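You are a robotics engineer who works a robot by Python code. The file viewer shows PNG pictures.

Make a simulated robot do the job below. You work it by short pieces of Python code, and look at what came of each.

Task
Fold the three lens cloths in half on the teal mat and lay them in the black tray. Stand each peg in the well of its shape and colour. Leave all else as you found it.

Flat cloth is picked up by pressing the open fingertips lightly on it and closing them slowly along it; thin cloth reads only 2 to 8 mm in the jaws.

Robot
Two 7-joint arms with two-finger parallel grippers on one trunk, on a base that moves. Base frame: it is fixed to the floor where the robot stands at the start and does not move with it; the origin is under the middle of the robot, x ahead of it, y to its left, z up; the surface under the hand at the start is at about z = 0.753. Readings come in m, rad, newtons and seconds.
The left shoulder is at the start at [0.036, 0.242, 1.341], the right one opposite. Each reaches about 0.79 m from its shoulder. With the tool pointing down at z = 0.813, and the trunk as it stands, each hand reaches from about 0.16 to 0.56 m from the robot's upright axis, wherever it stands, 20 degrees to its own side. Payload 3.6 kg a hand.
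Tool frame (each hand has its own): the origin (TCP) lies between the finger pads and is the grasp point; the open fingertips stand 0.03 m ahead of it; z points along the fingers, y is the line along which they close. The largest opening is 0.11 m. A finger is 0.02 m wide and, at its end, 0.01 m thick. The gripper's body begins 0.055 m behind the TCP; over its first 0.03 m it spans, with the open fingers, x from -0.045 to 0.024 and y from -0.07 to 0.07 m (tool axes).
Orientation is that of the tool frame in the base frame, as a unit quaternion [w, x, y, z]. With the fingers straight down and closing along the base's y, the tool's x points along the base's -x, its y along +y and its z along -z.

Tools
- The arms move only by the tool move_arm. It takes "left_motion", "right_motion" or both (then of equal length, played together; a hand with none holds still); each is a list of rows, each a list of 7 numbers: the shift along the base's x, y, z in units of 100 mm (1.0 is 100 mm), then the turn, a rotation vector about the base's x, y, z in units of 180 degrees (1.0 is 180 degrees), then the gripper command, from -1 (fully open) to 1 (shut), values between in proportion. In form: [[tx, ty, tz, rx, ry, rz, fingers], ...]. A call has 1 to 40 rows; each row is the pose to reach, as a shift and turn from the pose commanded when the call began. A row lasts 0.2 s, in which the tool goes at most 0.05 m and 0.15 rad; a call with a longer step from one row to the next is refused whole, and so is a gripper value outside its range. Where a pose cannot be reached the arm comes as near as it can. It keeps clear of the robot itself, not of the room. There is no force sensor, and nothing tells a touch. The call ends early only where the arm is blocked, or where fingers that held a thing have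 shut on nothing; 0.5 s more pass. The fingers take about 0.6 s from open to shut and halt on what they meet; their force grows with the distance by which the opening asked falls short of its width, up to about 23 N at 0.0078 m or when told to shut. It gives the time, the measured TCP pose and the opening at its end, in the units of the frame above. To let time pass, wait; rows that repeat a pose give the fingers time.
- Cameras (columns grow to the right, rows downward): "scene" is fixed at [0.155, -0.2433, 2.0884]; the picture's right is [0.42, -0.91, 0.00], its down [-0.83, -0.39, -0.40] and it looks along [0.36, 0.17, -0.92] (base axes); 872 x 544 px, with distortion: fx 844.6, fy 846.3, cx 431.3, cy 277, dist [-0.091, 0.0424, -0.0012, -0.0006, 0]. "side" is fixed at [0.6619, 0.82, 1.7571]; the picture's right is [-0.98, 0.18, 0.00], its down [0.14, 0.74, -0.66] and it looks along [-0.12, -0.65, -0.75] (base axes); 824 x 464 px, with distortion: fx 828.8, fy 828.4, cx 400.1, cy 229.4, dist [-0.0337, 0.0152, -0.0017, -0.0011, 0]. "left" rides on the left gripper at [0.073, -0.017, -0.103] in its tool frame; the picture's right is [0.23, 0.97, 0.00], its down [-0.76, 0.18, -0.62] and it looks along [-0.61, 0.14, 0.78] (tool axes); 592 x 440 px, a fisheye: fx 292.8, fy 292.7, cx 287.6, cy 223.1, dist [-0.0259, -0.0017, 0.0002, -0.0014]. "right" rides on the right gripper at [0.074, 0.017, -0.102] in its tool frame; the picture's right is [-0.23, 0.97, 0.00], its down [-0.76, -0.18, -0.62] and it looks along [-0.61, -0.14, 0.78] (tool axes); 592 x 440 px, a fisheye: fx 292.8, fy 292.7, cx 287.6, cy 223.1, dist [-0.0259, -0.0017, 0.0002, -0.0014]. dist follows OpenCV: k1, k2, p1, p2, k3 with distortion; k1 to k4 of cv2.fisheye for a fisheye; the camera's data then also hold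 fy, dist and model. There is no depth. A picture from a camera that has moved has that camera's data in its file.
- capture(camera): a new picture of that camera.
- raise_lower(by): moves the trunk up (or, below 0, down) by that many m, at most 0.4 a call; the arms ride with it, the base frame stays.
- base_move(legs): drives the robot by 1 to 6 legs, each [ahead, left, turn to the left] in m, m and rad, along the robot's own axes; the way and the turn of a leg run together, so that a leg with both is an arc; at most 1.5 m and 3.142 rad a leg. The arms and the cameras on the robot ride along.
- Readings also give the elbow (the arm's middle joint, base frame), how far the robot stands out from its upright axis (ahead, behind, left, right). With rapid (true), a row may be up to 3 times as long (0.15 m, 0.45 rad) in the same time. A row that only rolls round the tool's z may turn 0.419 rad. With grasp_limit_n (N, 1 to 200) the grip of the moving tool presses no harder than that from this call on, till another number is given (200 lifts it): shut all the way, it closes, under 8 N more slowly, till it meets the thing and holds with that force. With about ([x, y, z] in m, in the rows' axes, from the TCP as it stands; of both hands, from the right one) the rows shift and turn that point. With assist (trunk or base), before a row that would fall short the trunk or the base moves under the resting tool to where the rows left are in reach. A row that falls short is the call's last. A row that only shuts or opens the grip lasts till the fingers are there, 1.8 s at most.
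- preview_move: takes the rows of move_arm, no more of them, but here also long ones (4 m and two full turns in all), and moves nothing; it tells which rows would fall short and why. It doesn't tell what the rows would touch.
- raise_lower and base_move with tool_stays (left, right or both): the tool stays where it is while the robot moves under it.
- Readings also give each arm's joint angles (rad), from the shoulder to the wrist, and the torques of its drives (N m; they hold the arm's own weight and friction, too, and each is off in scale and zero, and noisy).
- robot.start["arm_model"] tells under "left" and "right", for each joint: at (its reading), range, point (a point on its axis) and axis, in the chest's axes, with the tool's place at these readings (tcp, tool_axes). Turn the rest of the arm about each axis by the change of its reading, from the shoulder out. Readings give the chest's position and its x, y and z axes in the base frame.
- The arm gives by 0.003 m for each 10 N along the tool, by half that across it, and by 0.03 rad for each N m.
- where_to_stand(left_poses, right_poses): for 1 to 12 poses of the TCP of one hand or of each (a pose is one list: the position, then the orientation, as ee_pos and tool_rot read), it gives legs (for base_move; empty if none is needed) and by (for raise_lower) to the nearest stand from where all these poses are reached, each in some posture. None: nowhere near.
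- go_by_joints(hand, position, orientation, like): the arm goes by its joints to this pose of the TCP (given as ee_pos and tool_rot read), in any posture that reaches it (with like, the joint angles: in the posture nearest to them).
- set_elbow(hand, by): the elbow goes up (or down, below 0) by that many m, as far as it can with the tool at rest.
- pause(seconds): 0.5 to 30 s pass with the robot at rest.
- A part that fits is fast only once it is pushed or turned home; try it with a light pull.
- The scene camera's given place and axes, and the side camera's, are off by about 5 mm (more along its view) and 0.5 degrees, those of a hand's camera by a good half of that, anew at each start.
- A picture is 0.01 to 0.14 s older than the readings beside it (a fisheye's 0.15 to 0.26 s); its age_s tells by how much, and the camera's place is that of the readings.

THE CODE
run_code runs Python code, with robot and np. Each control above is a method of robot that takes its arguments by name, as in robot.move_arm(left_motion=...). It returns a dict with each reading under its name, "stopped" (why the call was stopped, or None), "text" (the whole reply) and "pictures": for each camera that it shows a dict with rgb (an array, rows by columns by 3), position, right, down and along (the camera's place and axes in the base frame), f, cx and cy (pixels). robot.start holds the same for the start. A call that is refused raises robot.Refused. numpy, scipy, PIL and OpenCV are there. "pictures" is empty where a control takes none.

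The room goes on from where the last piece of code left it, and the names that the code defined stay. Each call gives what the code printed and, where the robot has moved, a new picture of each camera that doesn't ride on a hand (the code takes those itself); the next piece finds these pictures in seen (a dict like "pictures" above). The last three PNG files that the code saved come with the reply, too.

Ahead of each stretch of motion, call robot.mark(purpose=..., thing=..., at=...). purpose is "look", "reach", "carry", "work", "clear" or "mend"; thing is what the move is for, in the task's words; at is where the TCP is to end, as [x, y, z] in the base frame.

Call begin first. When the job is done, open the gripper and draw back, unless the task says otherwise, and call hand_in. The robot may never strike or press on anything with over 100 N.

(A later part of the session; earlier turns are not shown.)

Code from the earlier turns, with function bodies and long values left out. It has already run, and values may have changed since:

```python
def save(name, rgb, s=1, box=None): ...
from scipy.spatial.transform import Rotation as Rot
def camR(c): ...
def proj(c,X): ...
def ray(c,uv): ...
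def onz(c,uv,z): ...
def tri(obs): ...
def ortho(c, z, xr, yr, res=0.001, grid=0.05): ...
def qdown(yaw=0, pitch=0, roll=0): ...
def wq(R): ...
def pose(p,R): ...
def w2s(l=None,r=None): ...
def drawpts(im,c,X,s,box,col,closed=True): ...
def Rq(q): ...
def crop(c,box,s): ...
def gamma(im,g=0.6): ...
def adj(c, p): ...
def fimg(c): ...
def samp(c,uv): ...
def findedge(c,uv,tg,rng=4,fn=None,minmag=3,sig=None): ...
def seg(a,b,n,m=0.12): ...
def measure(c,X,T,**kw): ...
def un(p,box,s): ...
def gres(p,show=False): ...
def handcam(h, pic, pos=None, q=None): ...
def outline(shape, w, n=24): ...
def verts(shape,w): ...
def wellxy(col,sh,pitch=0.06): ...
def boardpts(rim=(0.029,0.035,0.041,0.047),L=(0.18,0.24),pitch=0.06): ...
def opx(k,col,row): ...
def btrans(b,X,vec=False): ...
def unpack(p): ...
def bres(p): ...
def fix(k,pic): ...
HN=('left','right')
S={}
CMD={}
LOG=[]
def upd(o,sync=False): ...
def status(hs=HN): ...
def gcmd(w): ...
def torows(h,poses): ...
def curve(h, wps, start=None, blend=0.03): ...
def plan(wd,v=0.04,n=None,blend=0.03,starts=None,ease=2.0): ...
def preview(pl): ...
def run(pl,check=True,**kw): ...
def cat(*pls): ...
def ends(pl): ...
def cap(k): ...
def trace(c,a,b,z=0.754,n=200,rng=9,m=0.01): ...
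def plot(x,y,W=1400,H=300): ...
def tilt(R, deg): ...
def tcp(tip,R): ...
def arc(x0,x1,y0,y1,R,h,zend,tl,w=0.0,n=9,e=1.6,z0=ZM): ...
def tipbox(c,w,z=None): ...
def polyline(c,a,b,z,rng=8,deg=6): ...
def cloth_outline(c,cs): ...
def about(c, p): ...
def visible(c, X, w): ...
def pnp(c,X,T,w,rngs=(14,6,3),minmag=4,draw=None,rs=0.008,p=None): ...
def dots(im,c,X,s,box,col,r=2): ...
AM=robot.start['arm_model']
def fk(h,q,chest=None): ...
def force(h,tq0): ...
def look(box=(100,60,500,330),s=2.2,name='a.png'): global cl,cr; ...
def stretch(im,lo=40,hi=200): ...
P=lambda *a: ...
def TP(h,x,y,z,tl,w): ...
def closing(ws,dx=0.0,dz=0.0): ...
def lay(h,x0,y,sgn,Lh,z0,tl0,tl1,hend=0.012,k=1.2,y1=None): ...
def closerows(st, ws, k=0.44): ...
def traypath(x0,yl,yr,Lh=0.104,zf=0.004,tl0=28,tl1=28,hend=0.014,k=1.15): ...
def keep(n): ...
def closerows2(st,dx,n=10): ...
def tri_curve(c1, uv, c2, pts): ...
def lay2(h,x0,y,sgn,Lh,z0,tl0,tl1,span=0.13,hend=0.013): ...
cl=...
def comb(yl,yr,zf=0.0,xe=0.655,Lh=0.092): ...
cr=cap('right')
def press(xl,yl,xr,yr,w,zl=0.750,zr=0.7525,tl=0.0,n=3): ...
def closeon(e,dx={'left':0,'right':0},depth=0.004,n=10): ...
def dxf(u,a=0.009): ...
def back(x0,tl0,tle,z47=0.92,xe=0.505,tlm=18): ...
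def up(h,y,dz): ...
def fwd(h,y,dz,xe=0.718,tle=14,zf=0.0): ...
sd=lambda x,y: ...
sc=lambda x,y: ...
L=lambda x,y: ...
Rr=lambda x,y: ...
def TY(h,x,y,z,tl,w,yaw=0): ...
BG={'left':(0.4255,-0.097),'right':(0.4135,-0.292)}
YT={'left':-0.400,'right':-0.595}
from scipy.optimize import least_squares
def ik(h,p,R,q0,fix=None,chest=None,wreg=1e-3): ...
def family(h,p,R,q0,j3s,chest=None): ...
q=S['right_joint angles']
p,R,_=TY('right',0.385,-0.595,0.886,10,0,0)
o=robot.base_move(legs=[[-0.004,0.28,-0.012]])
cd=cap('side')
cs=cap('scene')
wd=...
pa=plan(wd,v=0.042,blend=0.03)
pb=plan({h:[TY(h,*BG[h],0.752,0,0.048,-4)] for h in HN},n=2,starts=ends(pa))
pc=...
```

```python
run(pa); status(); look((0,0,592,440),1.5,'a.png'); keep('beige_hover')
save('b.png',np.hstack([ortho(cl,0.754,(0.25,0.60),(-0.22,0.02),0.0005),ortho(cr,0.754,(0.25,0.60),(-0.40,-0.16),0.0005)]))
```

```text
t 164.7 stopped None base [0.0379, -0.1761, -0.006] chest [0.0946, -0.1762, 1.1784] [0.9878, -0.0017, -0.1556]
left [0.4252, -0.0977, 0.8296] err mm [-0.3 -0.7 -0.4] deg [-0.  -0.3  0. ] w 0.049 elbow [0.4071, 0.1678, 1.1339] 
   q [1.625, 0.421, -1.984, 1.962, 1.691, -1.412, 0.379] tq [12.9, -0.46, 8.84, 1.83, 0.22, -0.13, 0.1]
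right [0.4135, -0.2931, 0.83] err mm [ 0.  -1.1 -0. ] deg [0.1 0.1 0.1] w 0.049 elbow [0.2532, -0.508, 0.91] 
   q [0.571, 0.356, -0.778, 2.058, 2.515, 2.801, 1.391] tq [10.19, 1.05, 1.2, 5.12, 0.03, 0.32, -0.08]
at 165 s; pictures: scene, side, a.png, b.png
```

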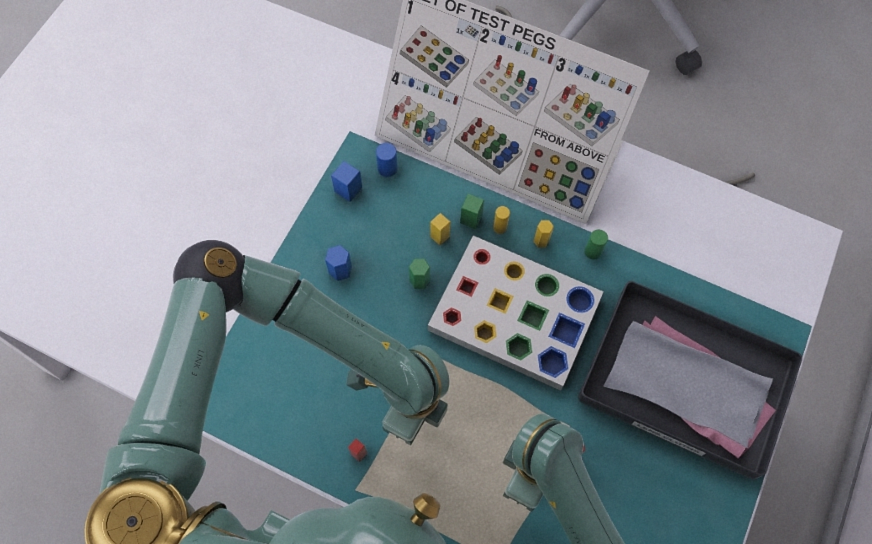

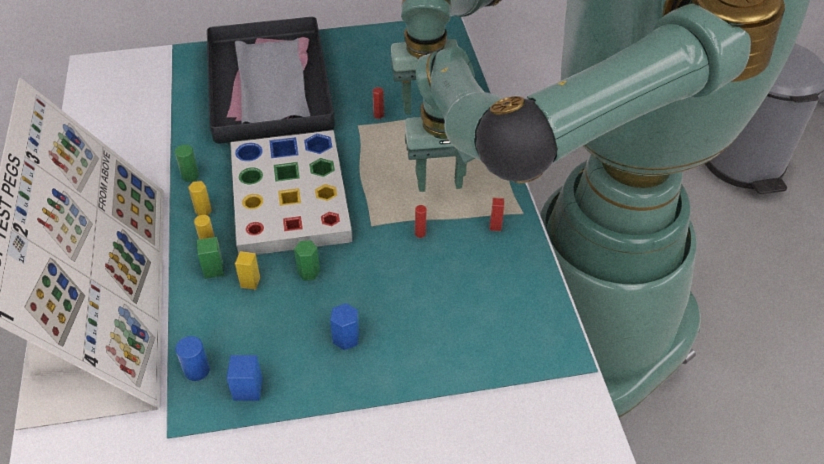

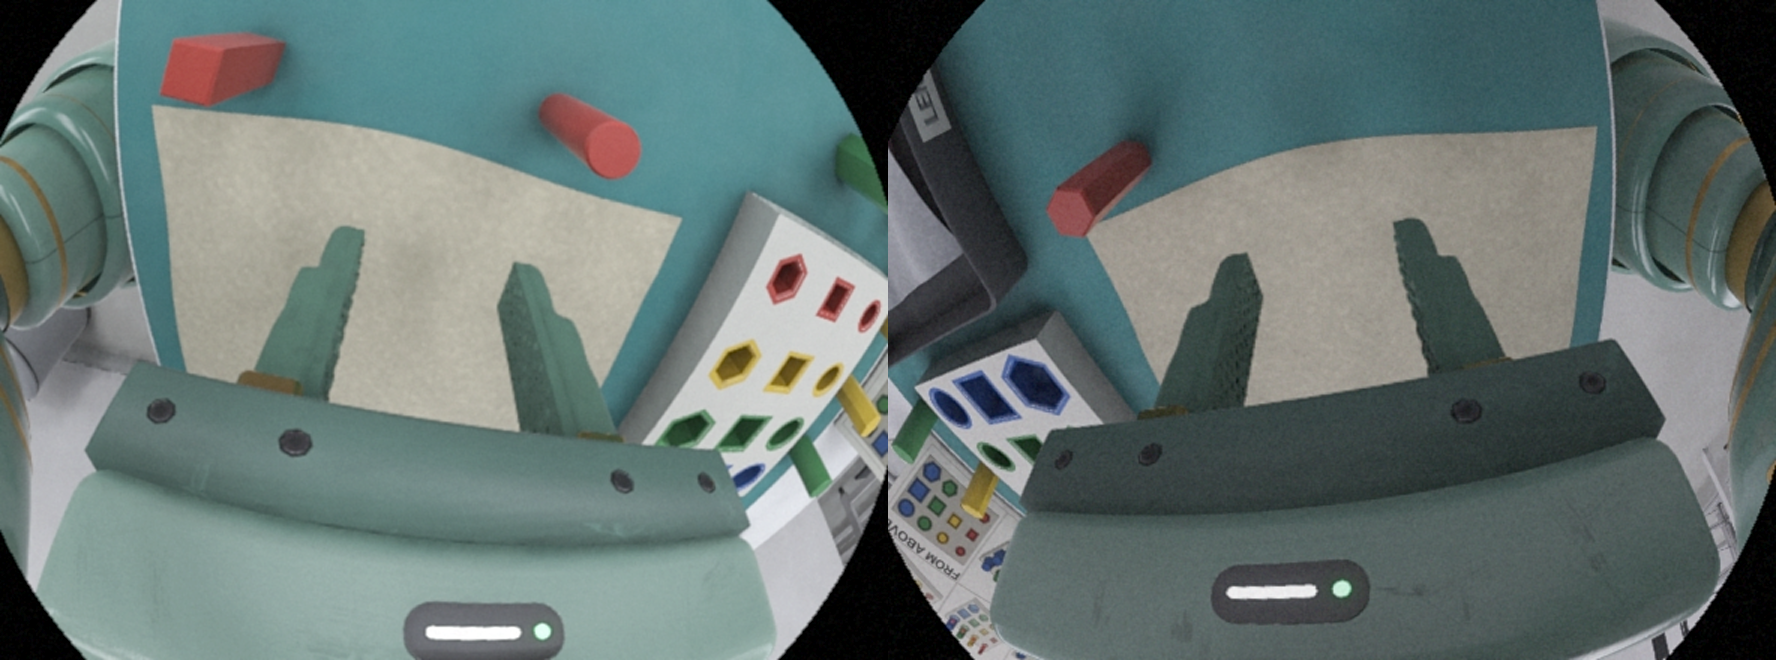

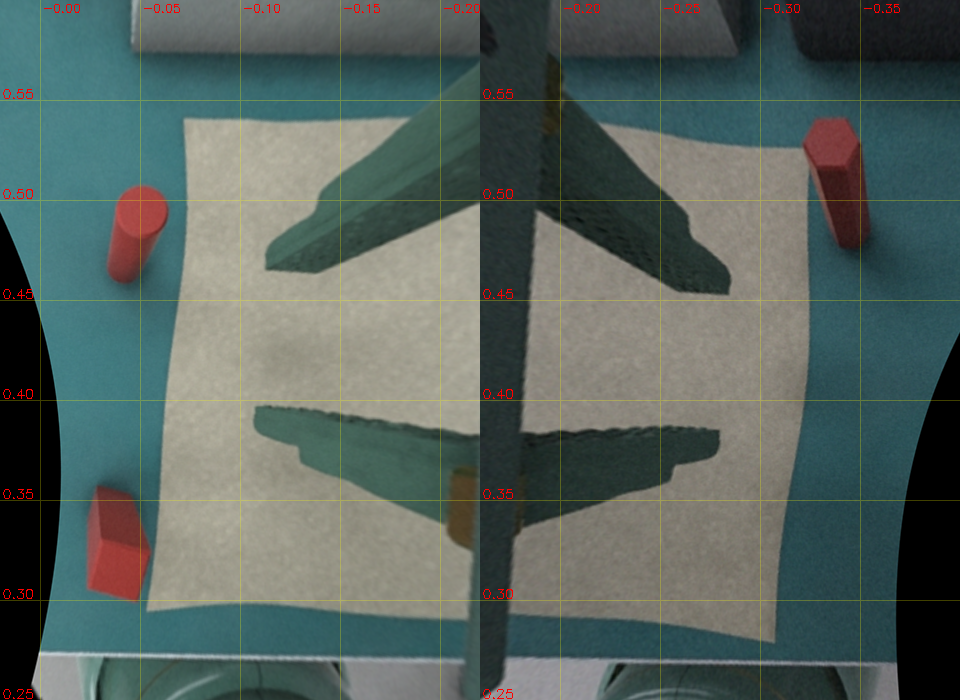

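```python
BG={'left':(0.4245,-0.0955),'right':(0.4115,-0.292)}
pl=plan({h:[TY(h,*BG[h],z,0,0.048,-4)] for h,z in (('left',0.765),('right',0.766))},n=2)
pl2=plan({h:[TY(h,*BG[h],z,0,0.048,-4)] for h,z in (('left',0.7505),('right',0.752))},n=3,starts=ends(pl))
run(cat(pl,pl2))
e={h:S[h+'_ee_pos'][2]-CMD[h][0][2] for h in HN}; print(e)
assert all(0.001<v<0.007 for v in e.values())
closeon(e,depth=0.0035,n=10)
status(); look((0,0,592,440),1.5,'a.png')
save('b.png',np.hstack([ortho(cl,0.754,(0.25,0.60),(-0.22,0.02),0.0005),ortho(cr,0.754,(0.25,0.60),(-0.40,-0.16),0.0005)]))
```

```text
{'left': np.float64(0.0035000000000000586), 'right': np.float64(0.0033999999999999586)}
STOPPED clock: 167.9
left_ee_pos: [0.424, -0.0966, 0.7841]
left_tool_rot: [0.0, 0.732, 0.681, 0.001]
left_gripper_width: 0.0387
left_joint angles: [1.518, 0.4, -2.009, 1.873, 1.587, -1.36, 0.337]
left_joint torques: [11.91, -0.45, 8.98, 1.73, 0.1, 0.08, 0.09]
left_elbow: [0.403, 0.162, 1.102]
right_ee_pos: [0.4119, -0.2926, 0.7856]
right_tool_rot: [0.002, -0.683, 0.731, -0.002]
right_gripper_width: 0.0394
right_joint angles: [0.422, 0.281, -0.698, 1.976, 2.498, 2.594, 1.403]
right_joint torques: [8.43, -0.08, 0.71, 5.26, 0.02, 0.13, -0.09]
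right_elbow: [0.2152, -0.487, 0.8871]
left joints allow a turn about the tool's z of: [3.316, -2.618]
right joints allow a turn about the tool's z of: [1.92, -4.712]
trunk travel left (down, up): [-0.292, 0.471]
robot x, y, heading: [0.038, -0.1761, -0.006]
stands out: [0.45, 0.3, 0.4, 0.38]
chest position: [0.0941, -0.1765, 1.1783]
chest axes: [[0.9879, -0.0017, -0.1552], [0.0018, 1.0, 0.0], [0.1552, -0.0002, 0.9879]]
stopped in row 2 (left hand): the held thing left the tool; the commanded pose is now the measured one
widths [0.0387, 0.0394] [[0.424, -0.0966, 0.7841], [0.4119, -0.2926, 0.7856]]
t 167.9 stopped stopped in row 2 (left hand): the held thing left the tool; the commanded pose is now the measured one base [0.038, -0.1761, -0.006] chest [0.0941, -0.1765, 1.1783] [0.9879, -0.0017, -0.1552]
left [0.424, -0.0966, 0.7841] err mm [-0.5 -1.1  1.3] deg [ 0.1 -0.1 -0.1] w 0.0387 elbow [0.403, 0.162, 1.102] 
   q [1.518, 0.4, -2.009, 1.873, 1.587, -1.36, 0.337] tq [11.91, -0.45, 8.98, 1.73, 0.1, 0.08, 0.09]
right [0.4119, -0.2926, 0.7856] err mm [ 0.4 -0.6  1.4] deg [-0.  -0.3  0.1] w 0.0394 elbow [0.2152, -0.487, 0.8871] 
   q [0.422, 0.281, -0.698, 1.976, 2.498, 2.594, 1.403] tq [8.43, -0.08, 0.71, 5.26, 0.02, 0.13, -0.09]
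at 168 s; pictures: scene, side, a.png, b.png
```

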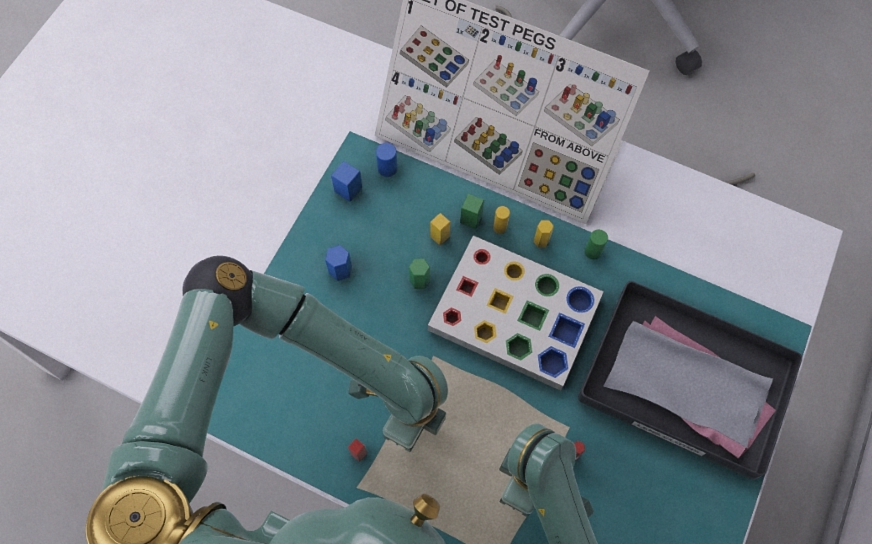

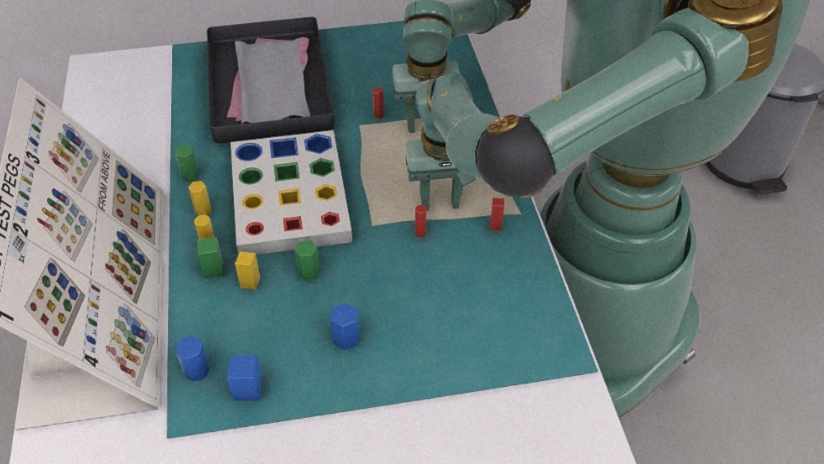

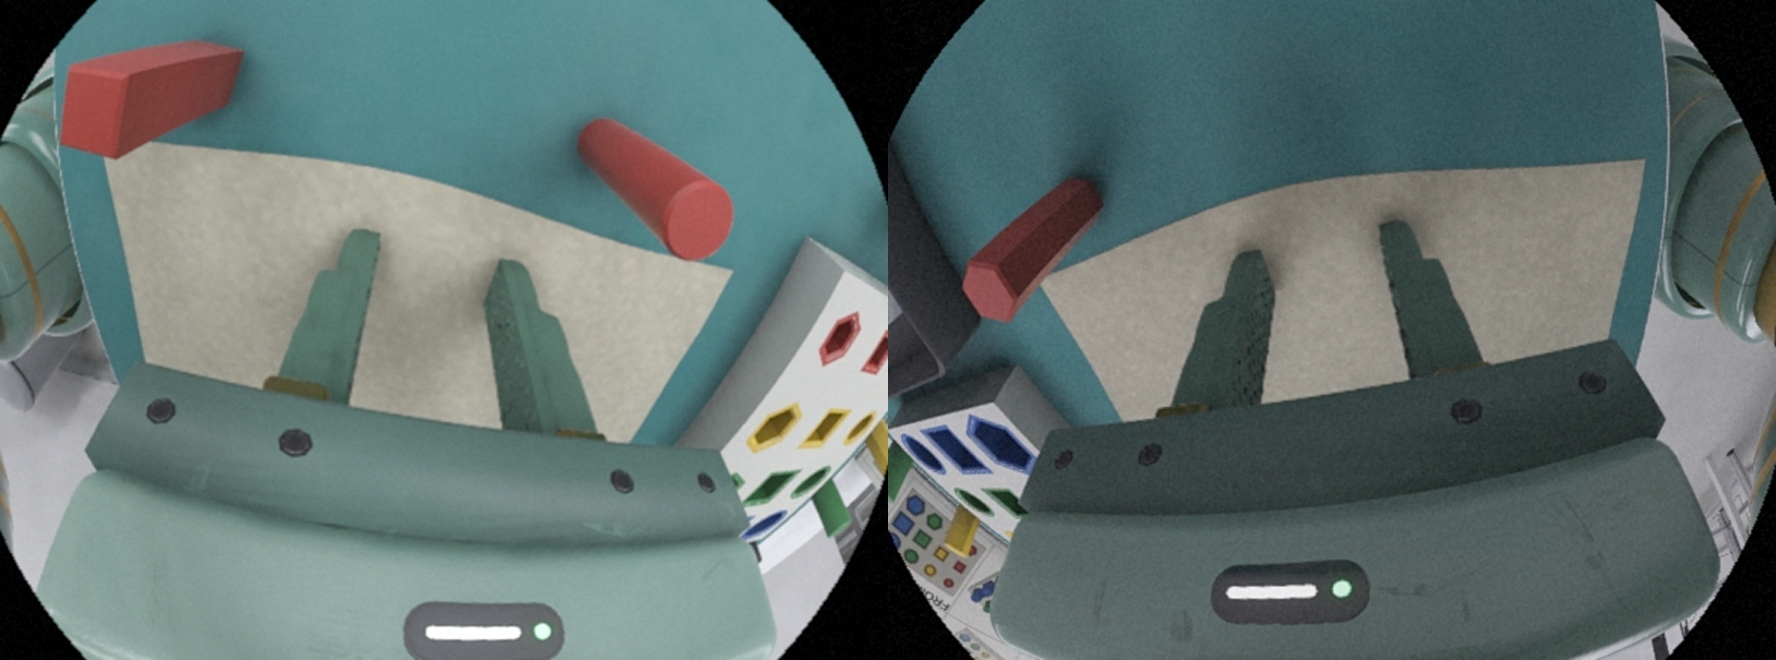

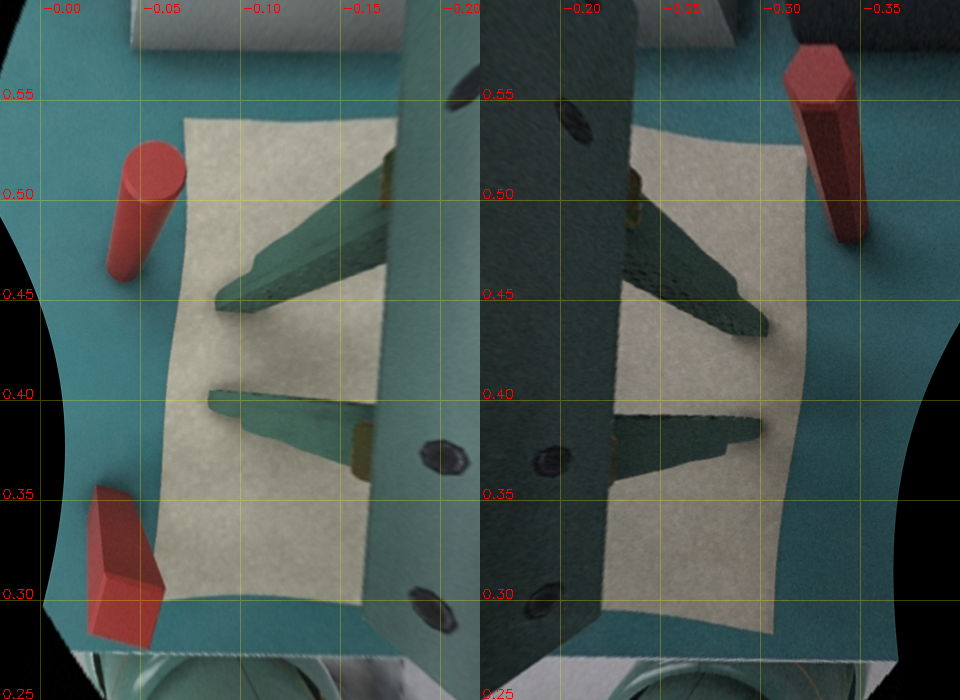

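```python
upd(LOG[-1],True)
for h in HN: CMD[h][2]=0.039
pl={}
for h in HN:
    p,R,_=CMD[h]; R2=tilt(R,-0.5)
    ws=[0.039,0.039]+list(np.linspace(0.039,0.0125,7)[1:])+[0.006,0.0,0.0]
    dz=[-0.002,-0.004]+[-0.004+0.00012*i for i in range(6)]+[-0.003,-0.002,-0.0019]
    pl[h]=[(p+[0,0,d],R2,float(w)) for d,w in zip(dz,ws)]
run(pl); status(); look((0,0,592,440),1.5,'a.png')
save('b.png',np.hstack([ortho(cl,0.754,(0.25,0.60),(-0.22,0.02),0.0005),ortho(cr,0.754,(0.25,0.60),(-0.40,-0.16),0.0005)]))
```

```text
t 170.5 stopped None base [0.0379, -0.1762, -0.006] chest [0.094, -0.1768, 1.1784] [0.9879, -0.0018, -0.1552]
left [0.4248, -0.0977, 0.784] err mm [ 0.8 -1.1  1.8] deg [-0.3 -0.2 -0.2] w 0.0022 elbow [0.4029, 0.1621, 1.101] 
   q [1.517, 0.401, -2.005, 1.866, 1.593, -1.354, 0.323] tq [10.25, 1.19, 5.0, 1.14, 0.28, -0.68, 0.02]
right [0.413, -0.2915, 0.7857] err mm [1.1 1.1 2. ] deg [ 0.2 -0.  -0.1] w 0.0056 elbow [0.2161, -0.485, 0.8873] 
   q [0.426, 0.274, -0.693, 1.965, 2.499, 2.601, 1.395] tq [5.85, 1.2, 0.19, 3.72, -0.08, 0.35, -0.04]
at 171 s; pictures: scene, side, a.png, b.png
```

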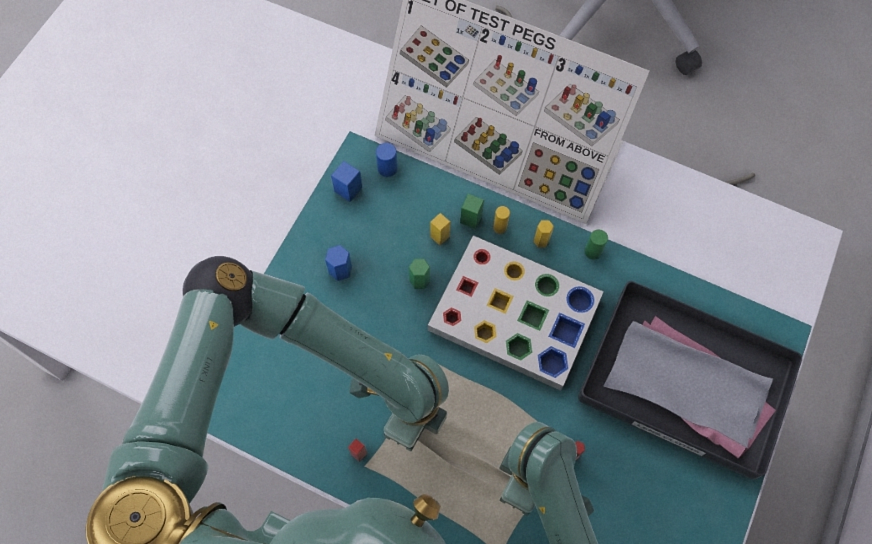

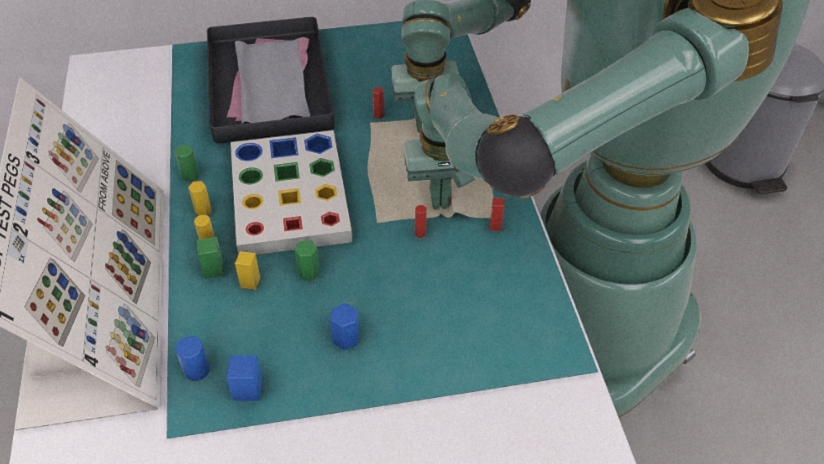

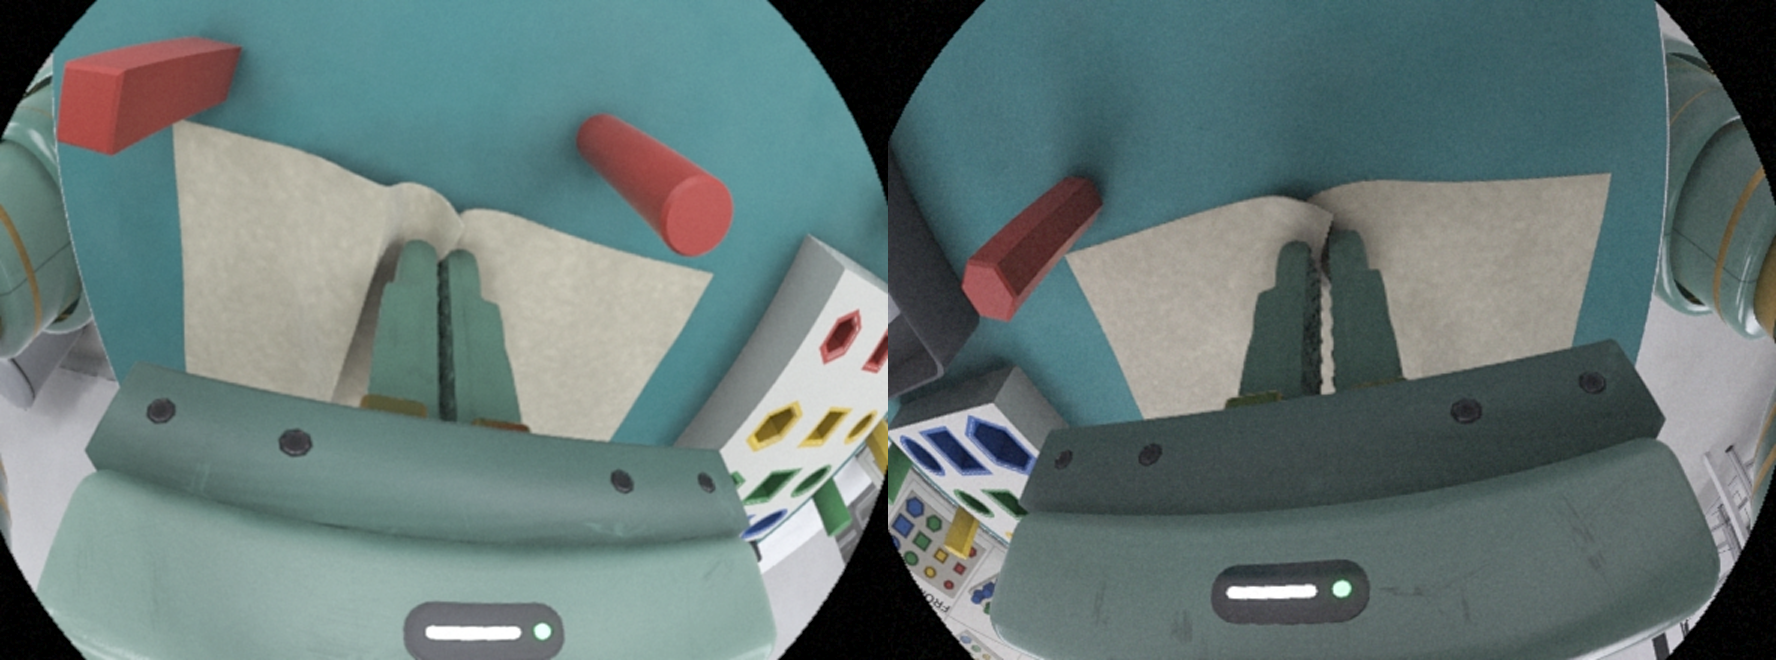

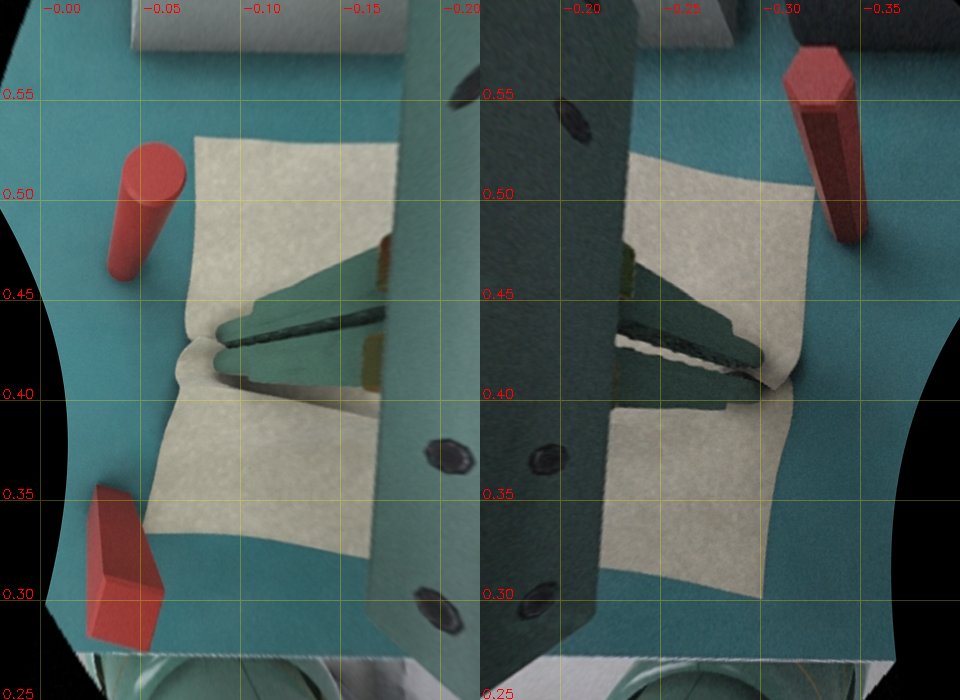

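```python
robot.mark(purpose='work',thing='beige lens cloth',at=[0.50,-0.40,0.797])
BG={h:(CMD[h][0][0],CMD[h][0][1]) for h in HN}
pc=plan({h:[TY(h,*BG[h],0.80,2,0,-4),TY(h,0.413,BG[h][1]-0.003,0.862,7,0,-2),TY(h,0.385,y,0.888,10,0,0)] for h,y in (('left',-0.113),('right',-0.3095))},v=0.026,blend=0.02)
print(preview(pc)[:300])
run(pc); status(); look((0,0,592,440),1.5,'a.png')
cd=cap('side'); cs=cap('scene')
save('b.png',np.hstack([crop(cd,(340,80,540,230),4),crop(cs,(350,394,550,544),4)]))
```

```text
every row is in reach
t 172.6 stopped None base [0.0379, -0.1761, -0.006] chest [0.0946, -0.1766, 1.1784] [0.9878, -0.0017, -0.1556]
left [0.3805, -0.1128, 0.917] err mm [ 0.7  0.2 -0.5] deg [ 0.1 -0.1  0. ] w 0.0019 elbow [0.414, 0.1499, 1.2049] 
   q [1.862, 0.361, -1.965, 2.292, 1.716, -1.543, 0.864] tq [11.58, -1.03, 8.57, 1.28, 0.24, -0.21, 0.0]
right [0.3803, -0.3098, 0.9169] err mm [ 0.5 -0.3 -0.6] deg [ 0.   0.3 -0.1] w 0.0022 elbow [0.304, -0.565, 0.975] 
   q [0.86, 0.565, -0.991, 2.419, 2.707, 2.88, 1.667] tq [10.09, 2.19, 2.48, 3.35, -0.26, 0.13, -0.05]
at 175 s; pictures: scene, side, a.png, b.png
```

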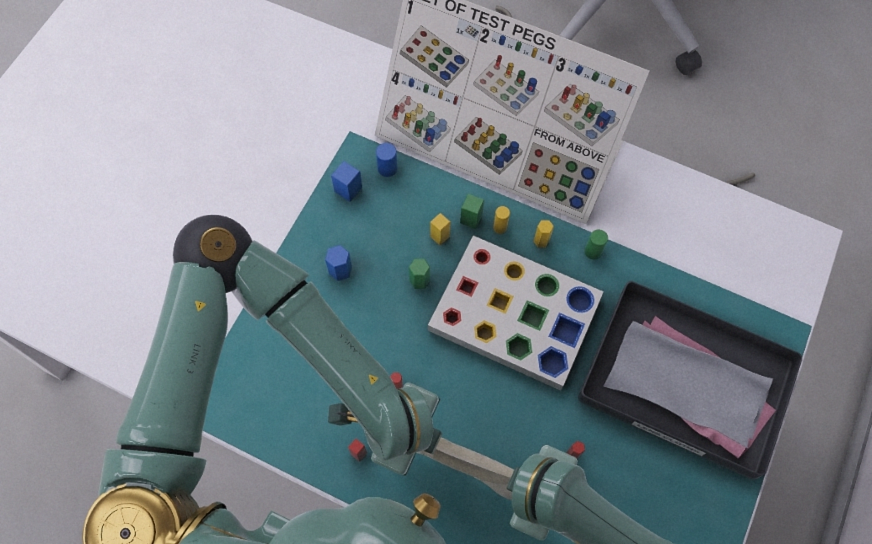

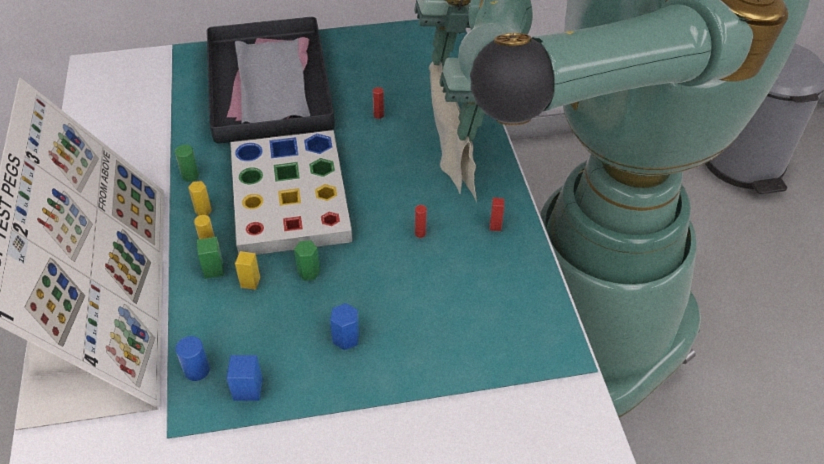

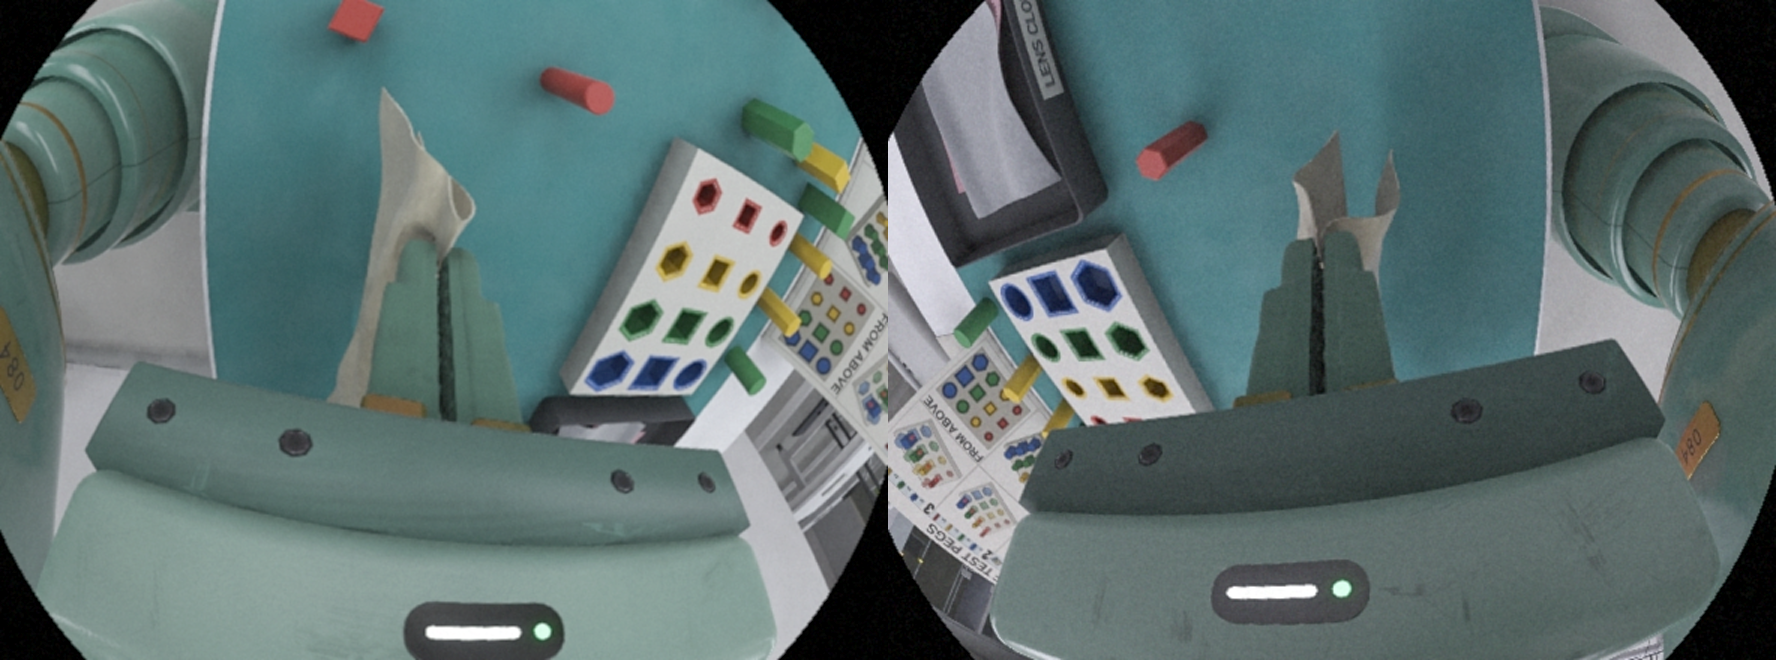

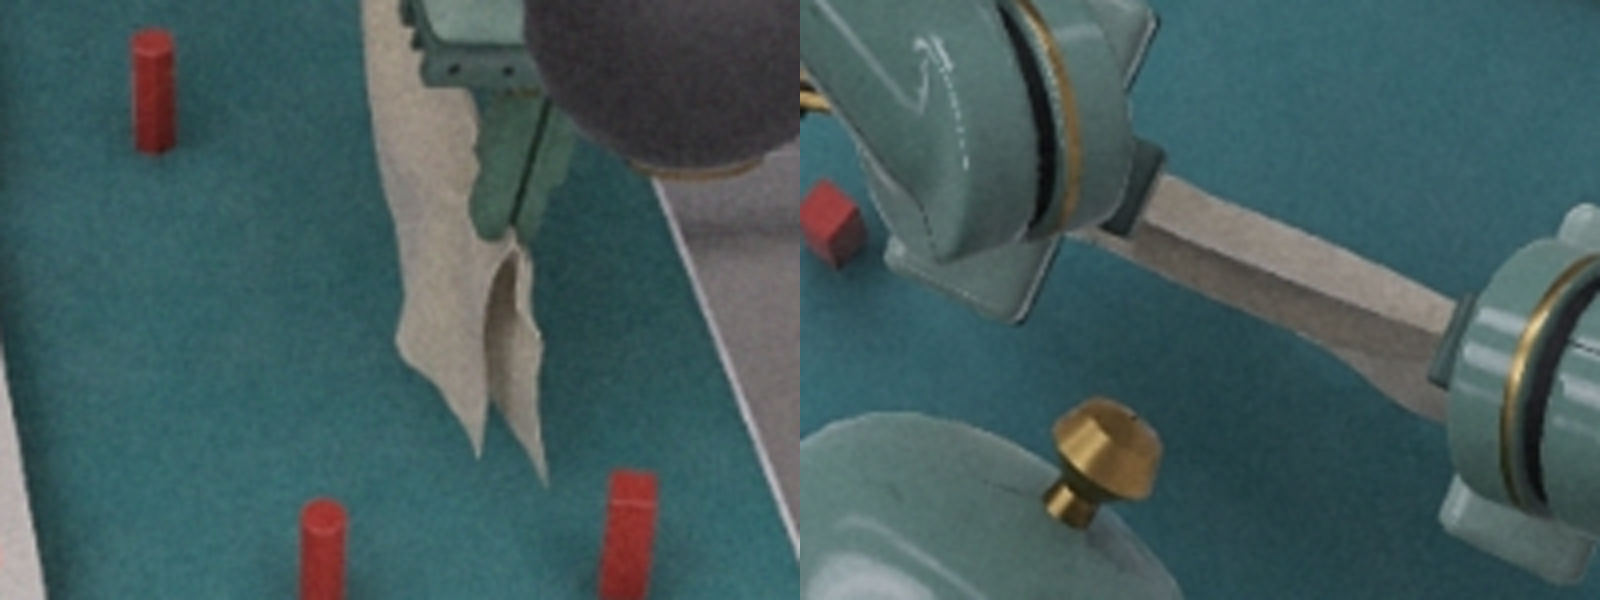

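```python
keep('beige_hang')
o=robot.base_move(legs=[[0.002,-0.281,0.006]]); upd(o,True); print(o['stopped']); status()
look((0,0,592,440),1.5,'a.png')
cd=cap('side'); cs=cap('scene')
save('b.png',np.hstack([crop(cd,(320,0,520,150),4),crop(cs,(540,394,740,544),4)]))
```

```text
None
t 177.0 stopped None base [0.0398, -0.4646, -0.003] chest [0.0958, -0.4626, 1.1785] [0.9878, -0.0017, -0.1555]
left [0.3817, -0.3994, 0.917] err mm [0. 0. 0.] deg [0. 0. 0.] w 0.0019 elbow [0.4159, -0.1377, 1.2049] 
   q [1.861, 0.361, -1.965, 2.29, 1.717, -1.541, 0.862] tq [10.86, -0.23, 8.4, 0.92, 0.02, -0.11, 0.05]
right [0.3815, -0.5962, 0.9169] err mm [0. 0. 0.] deg [0. 0. 0.] w 0.0022 elbow [0.305, -0.8521, 0.975] 
   q [0.86, 0.565, -0.991, 2.419, 2.705, 2.88, 1.667] tq [10.05, 1.89, 2.18, 2.81, -0.24, 0.19, -0.04]
at 178 s; pictures: scene, side, a.png, b.png
```

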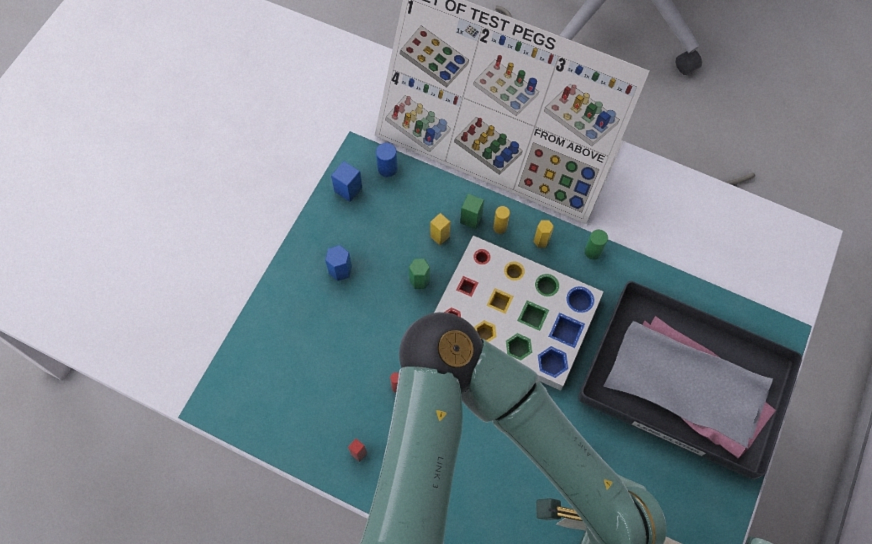

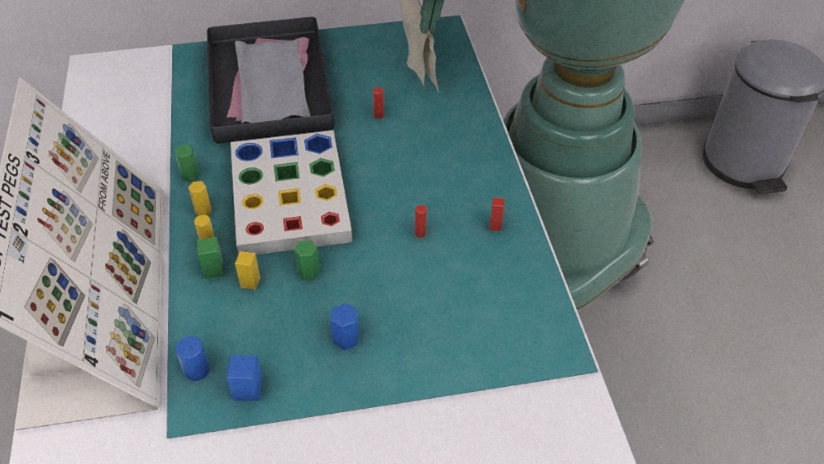

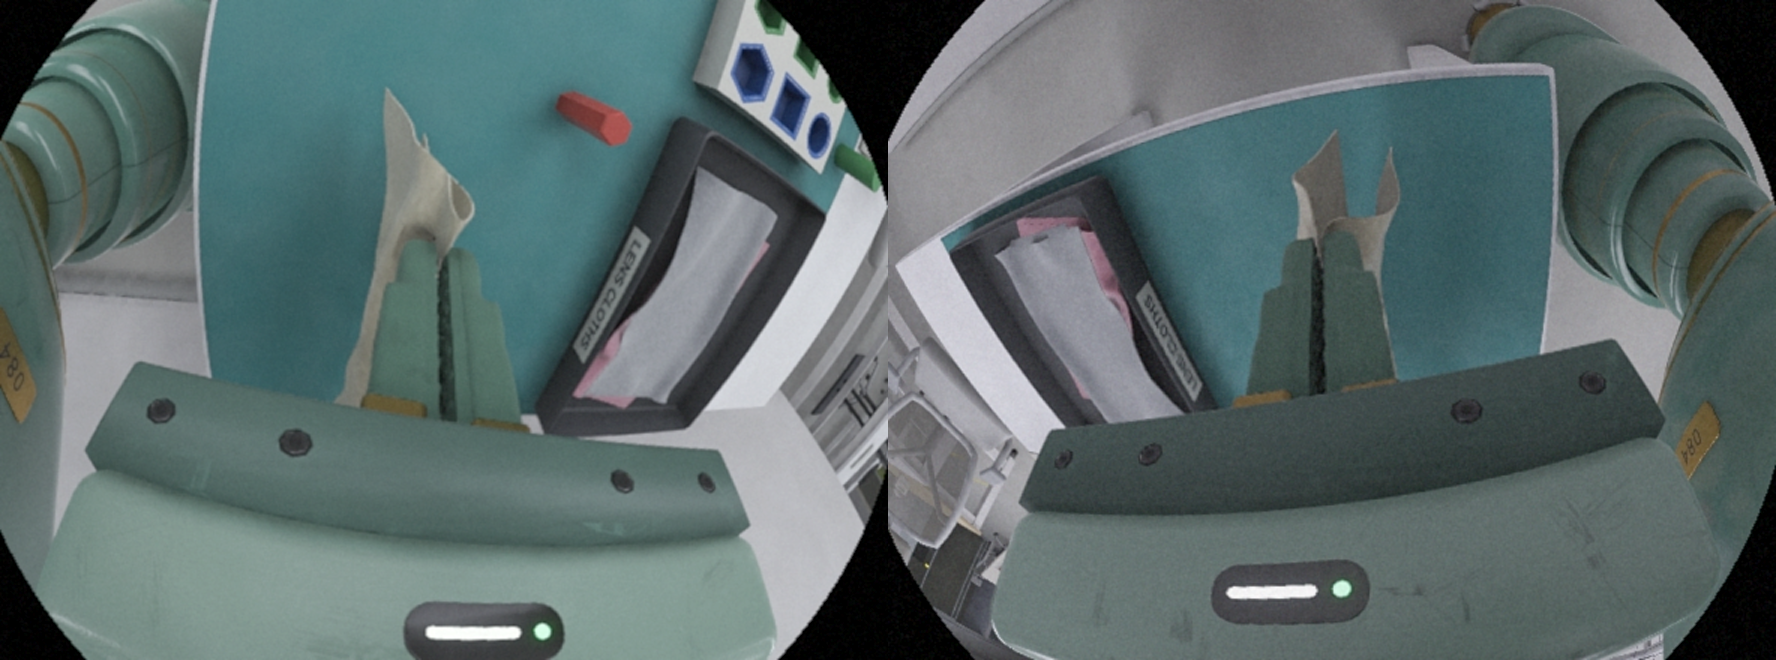

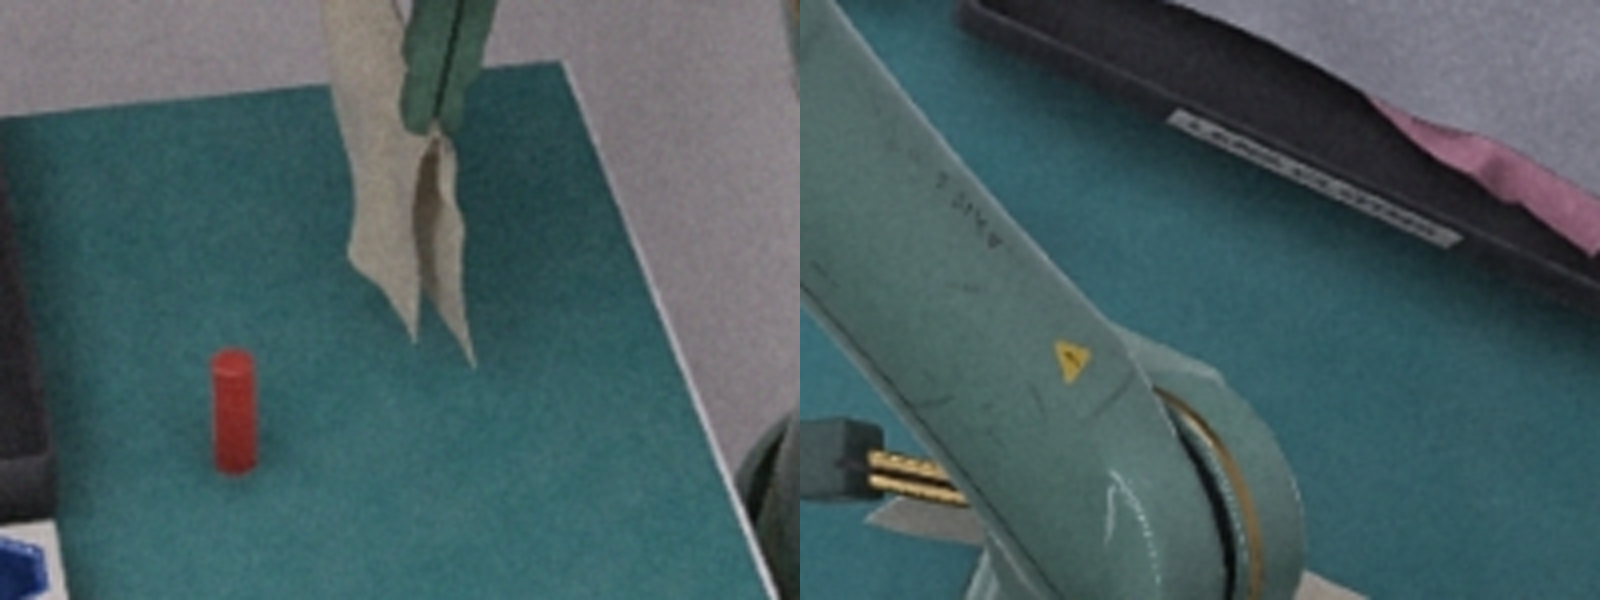

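```python
yl,yr=-0.3995,-0.5962
wd={h:[TP(h,x,y,z+dz,tl,0) for x,z,tl in ((0.389,0.872,10),(0.400,0.856,9),(0.426,0.842,6),(0.458,0.817,1),(0.485,0.790,-4),(0.502,0.766,-8))] for h,y,dz in (('left',yl,0),('right',yr,0.0015))}
p2=plan(wd,v=0.016,blend=0.008); print(len(p2['left']))
run(p2); status()
look((0,0,592,440),1.5,'a.png')
cd=cap('side'); cs=cap('scene')
save('b.png',np.hstack([crop(cd,(320,0,520,150),4),crop(cs,(540,394,740,544),4)]))
```

```text
13
t 180.8 stopped None base [0.0398, -0.4642, -0.003] chest [0.0956, -0.4633, 1.1786] [0.9879, -0.0017, -0.1554]
left [0.5061, -0.3999, 0.7957] err mm [-0.1 -0.4 -0. ] deg [ 0.2  0.  -0.3] w 0.0019 elbow [0.4139, -0.1642, 1.102] 
   q [1.513, 0.276, -1.897, 1.426, 1.963, -1.449, 0.009] tq [14.21, -0.36, 8.95, 0.6, 0.26, -0.3, 0.04]
right [0.5057, -0.5966, 0.797] err mm [-0.5 -0.4 -0.2] deg [ 0.  -0.2  0.1] w 0.0022 elbow [0.2979, -0.758, 0.9267] 
   q [0.719, 0.227, -0.654, 1.546, 2.7, 2.585, 1.208] tq [12.52, 1.35, 1.38, 4.94, -0.1, 0.17, -0.06]
at 181 s; pictures: scene, side, a.png, b.png
```

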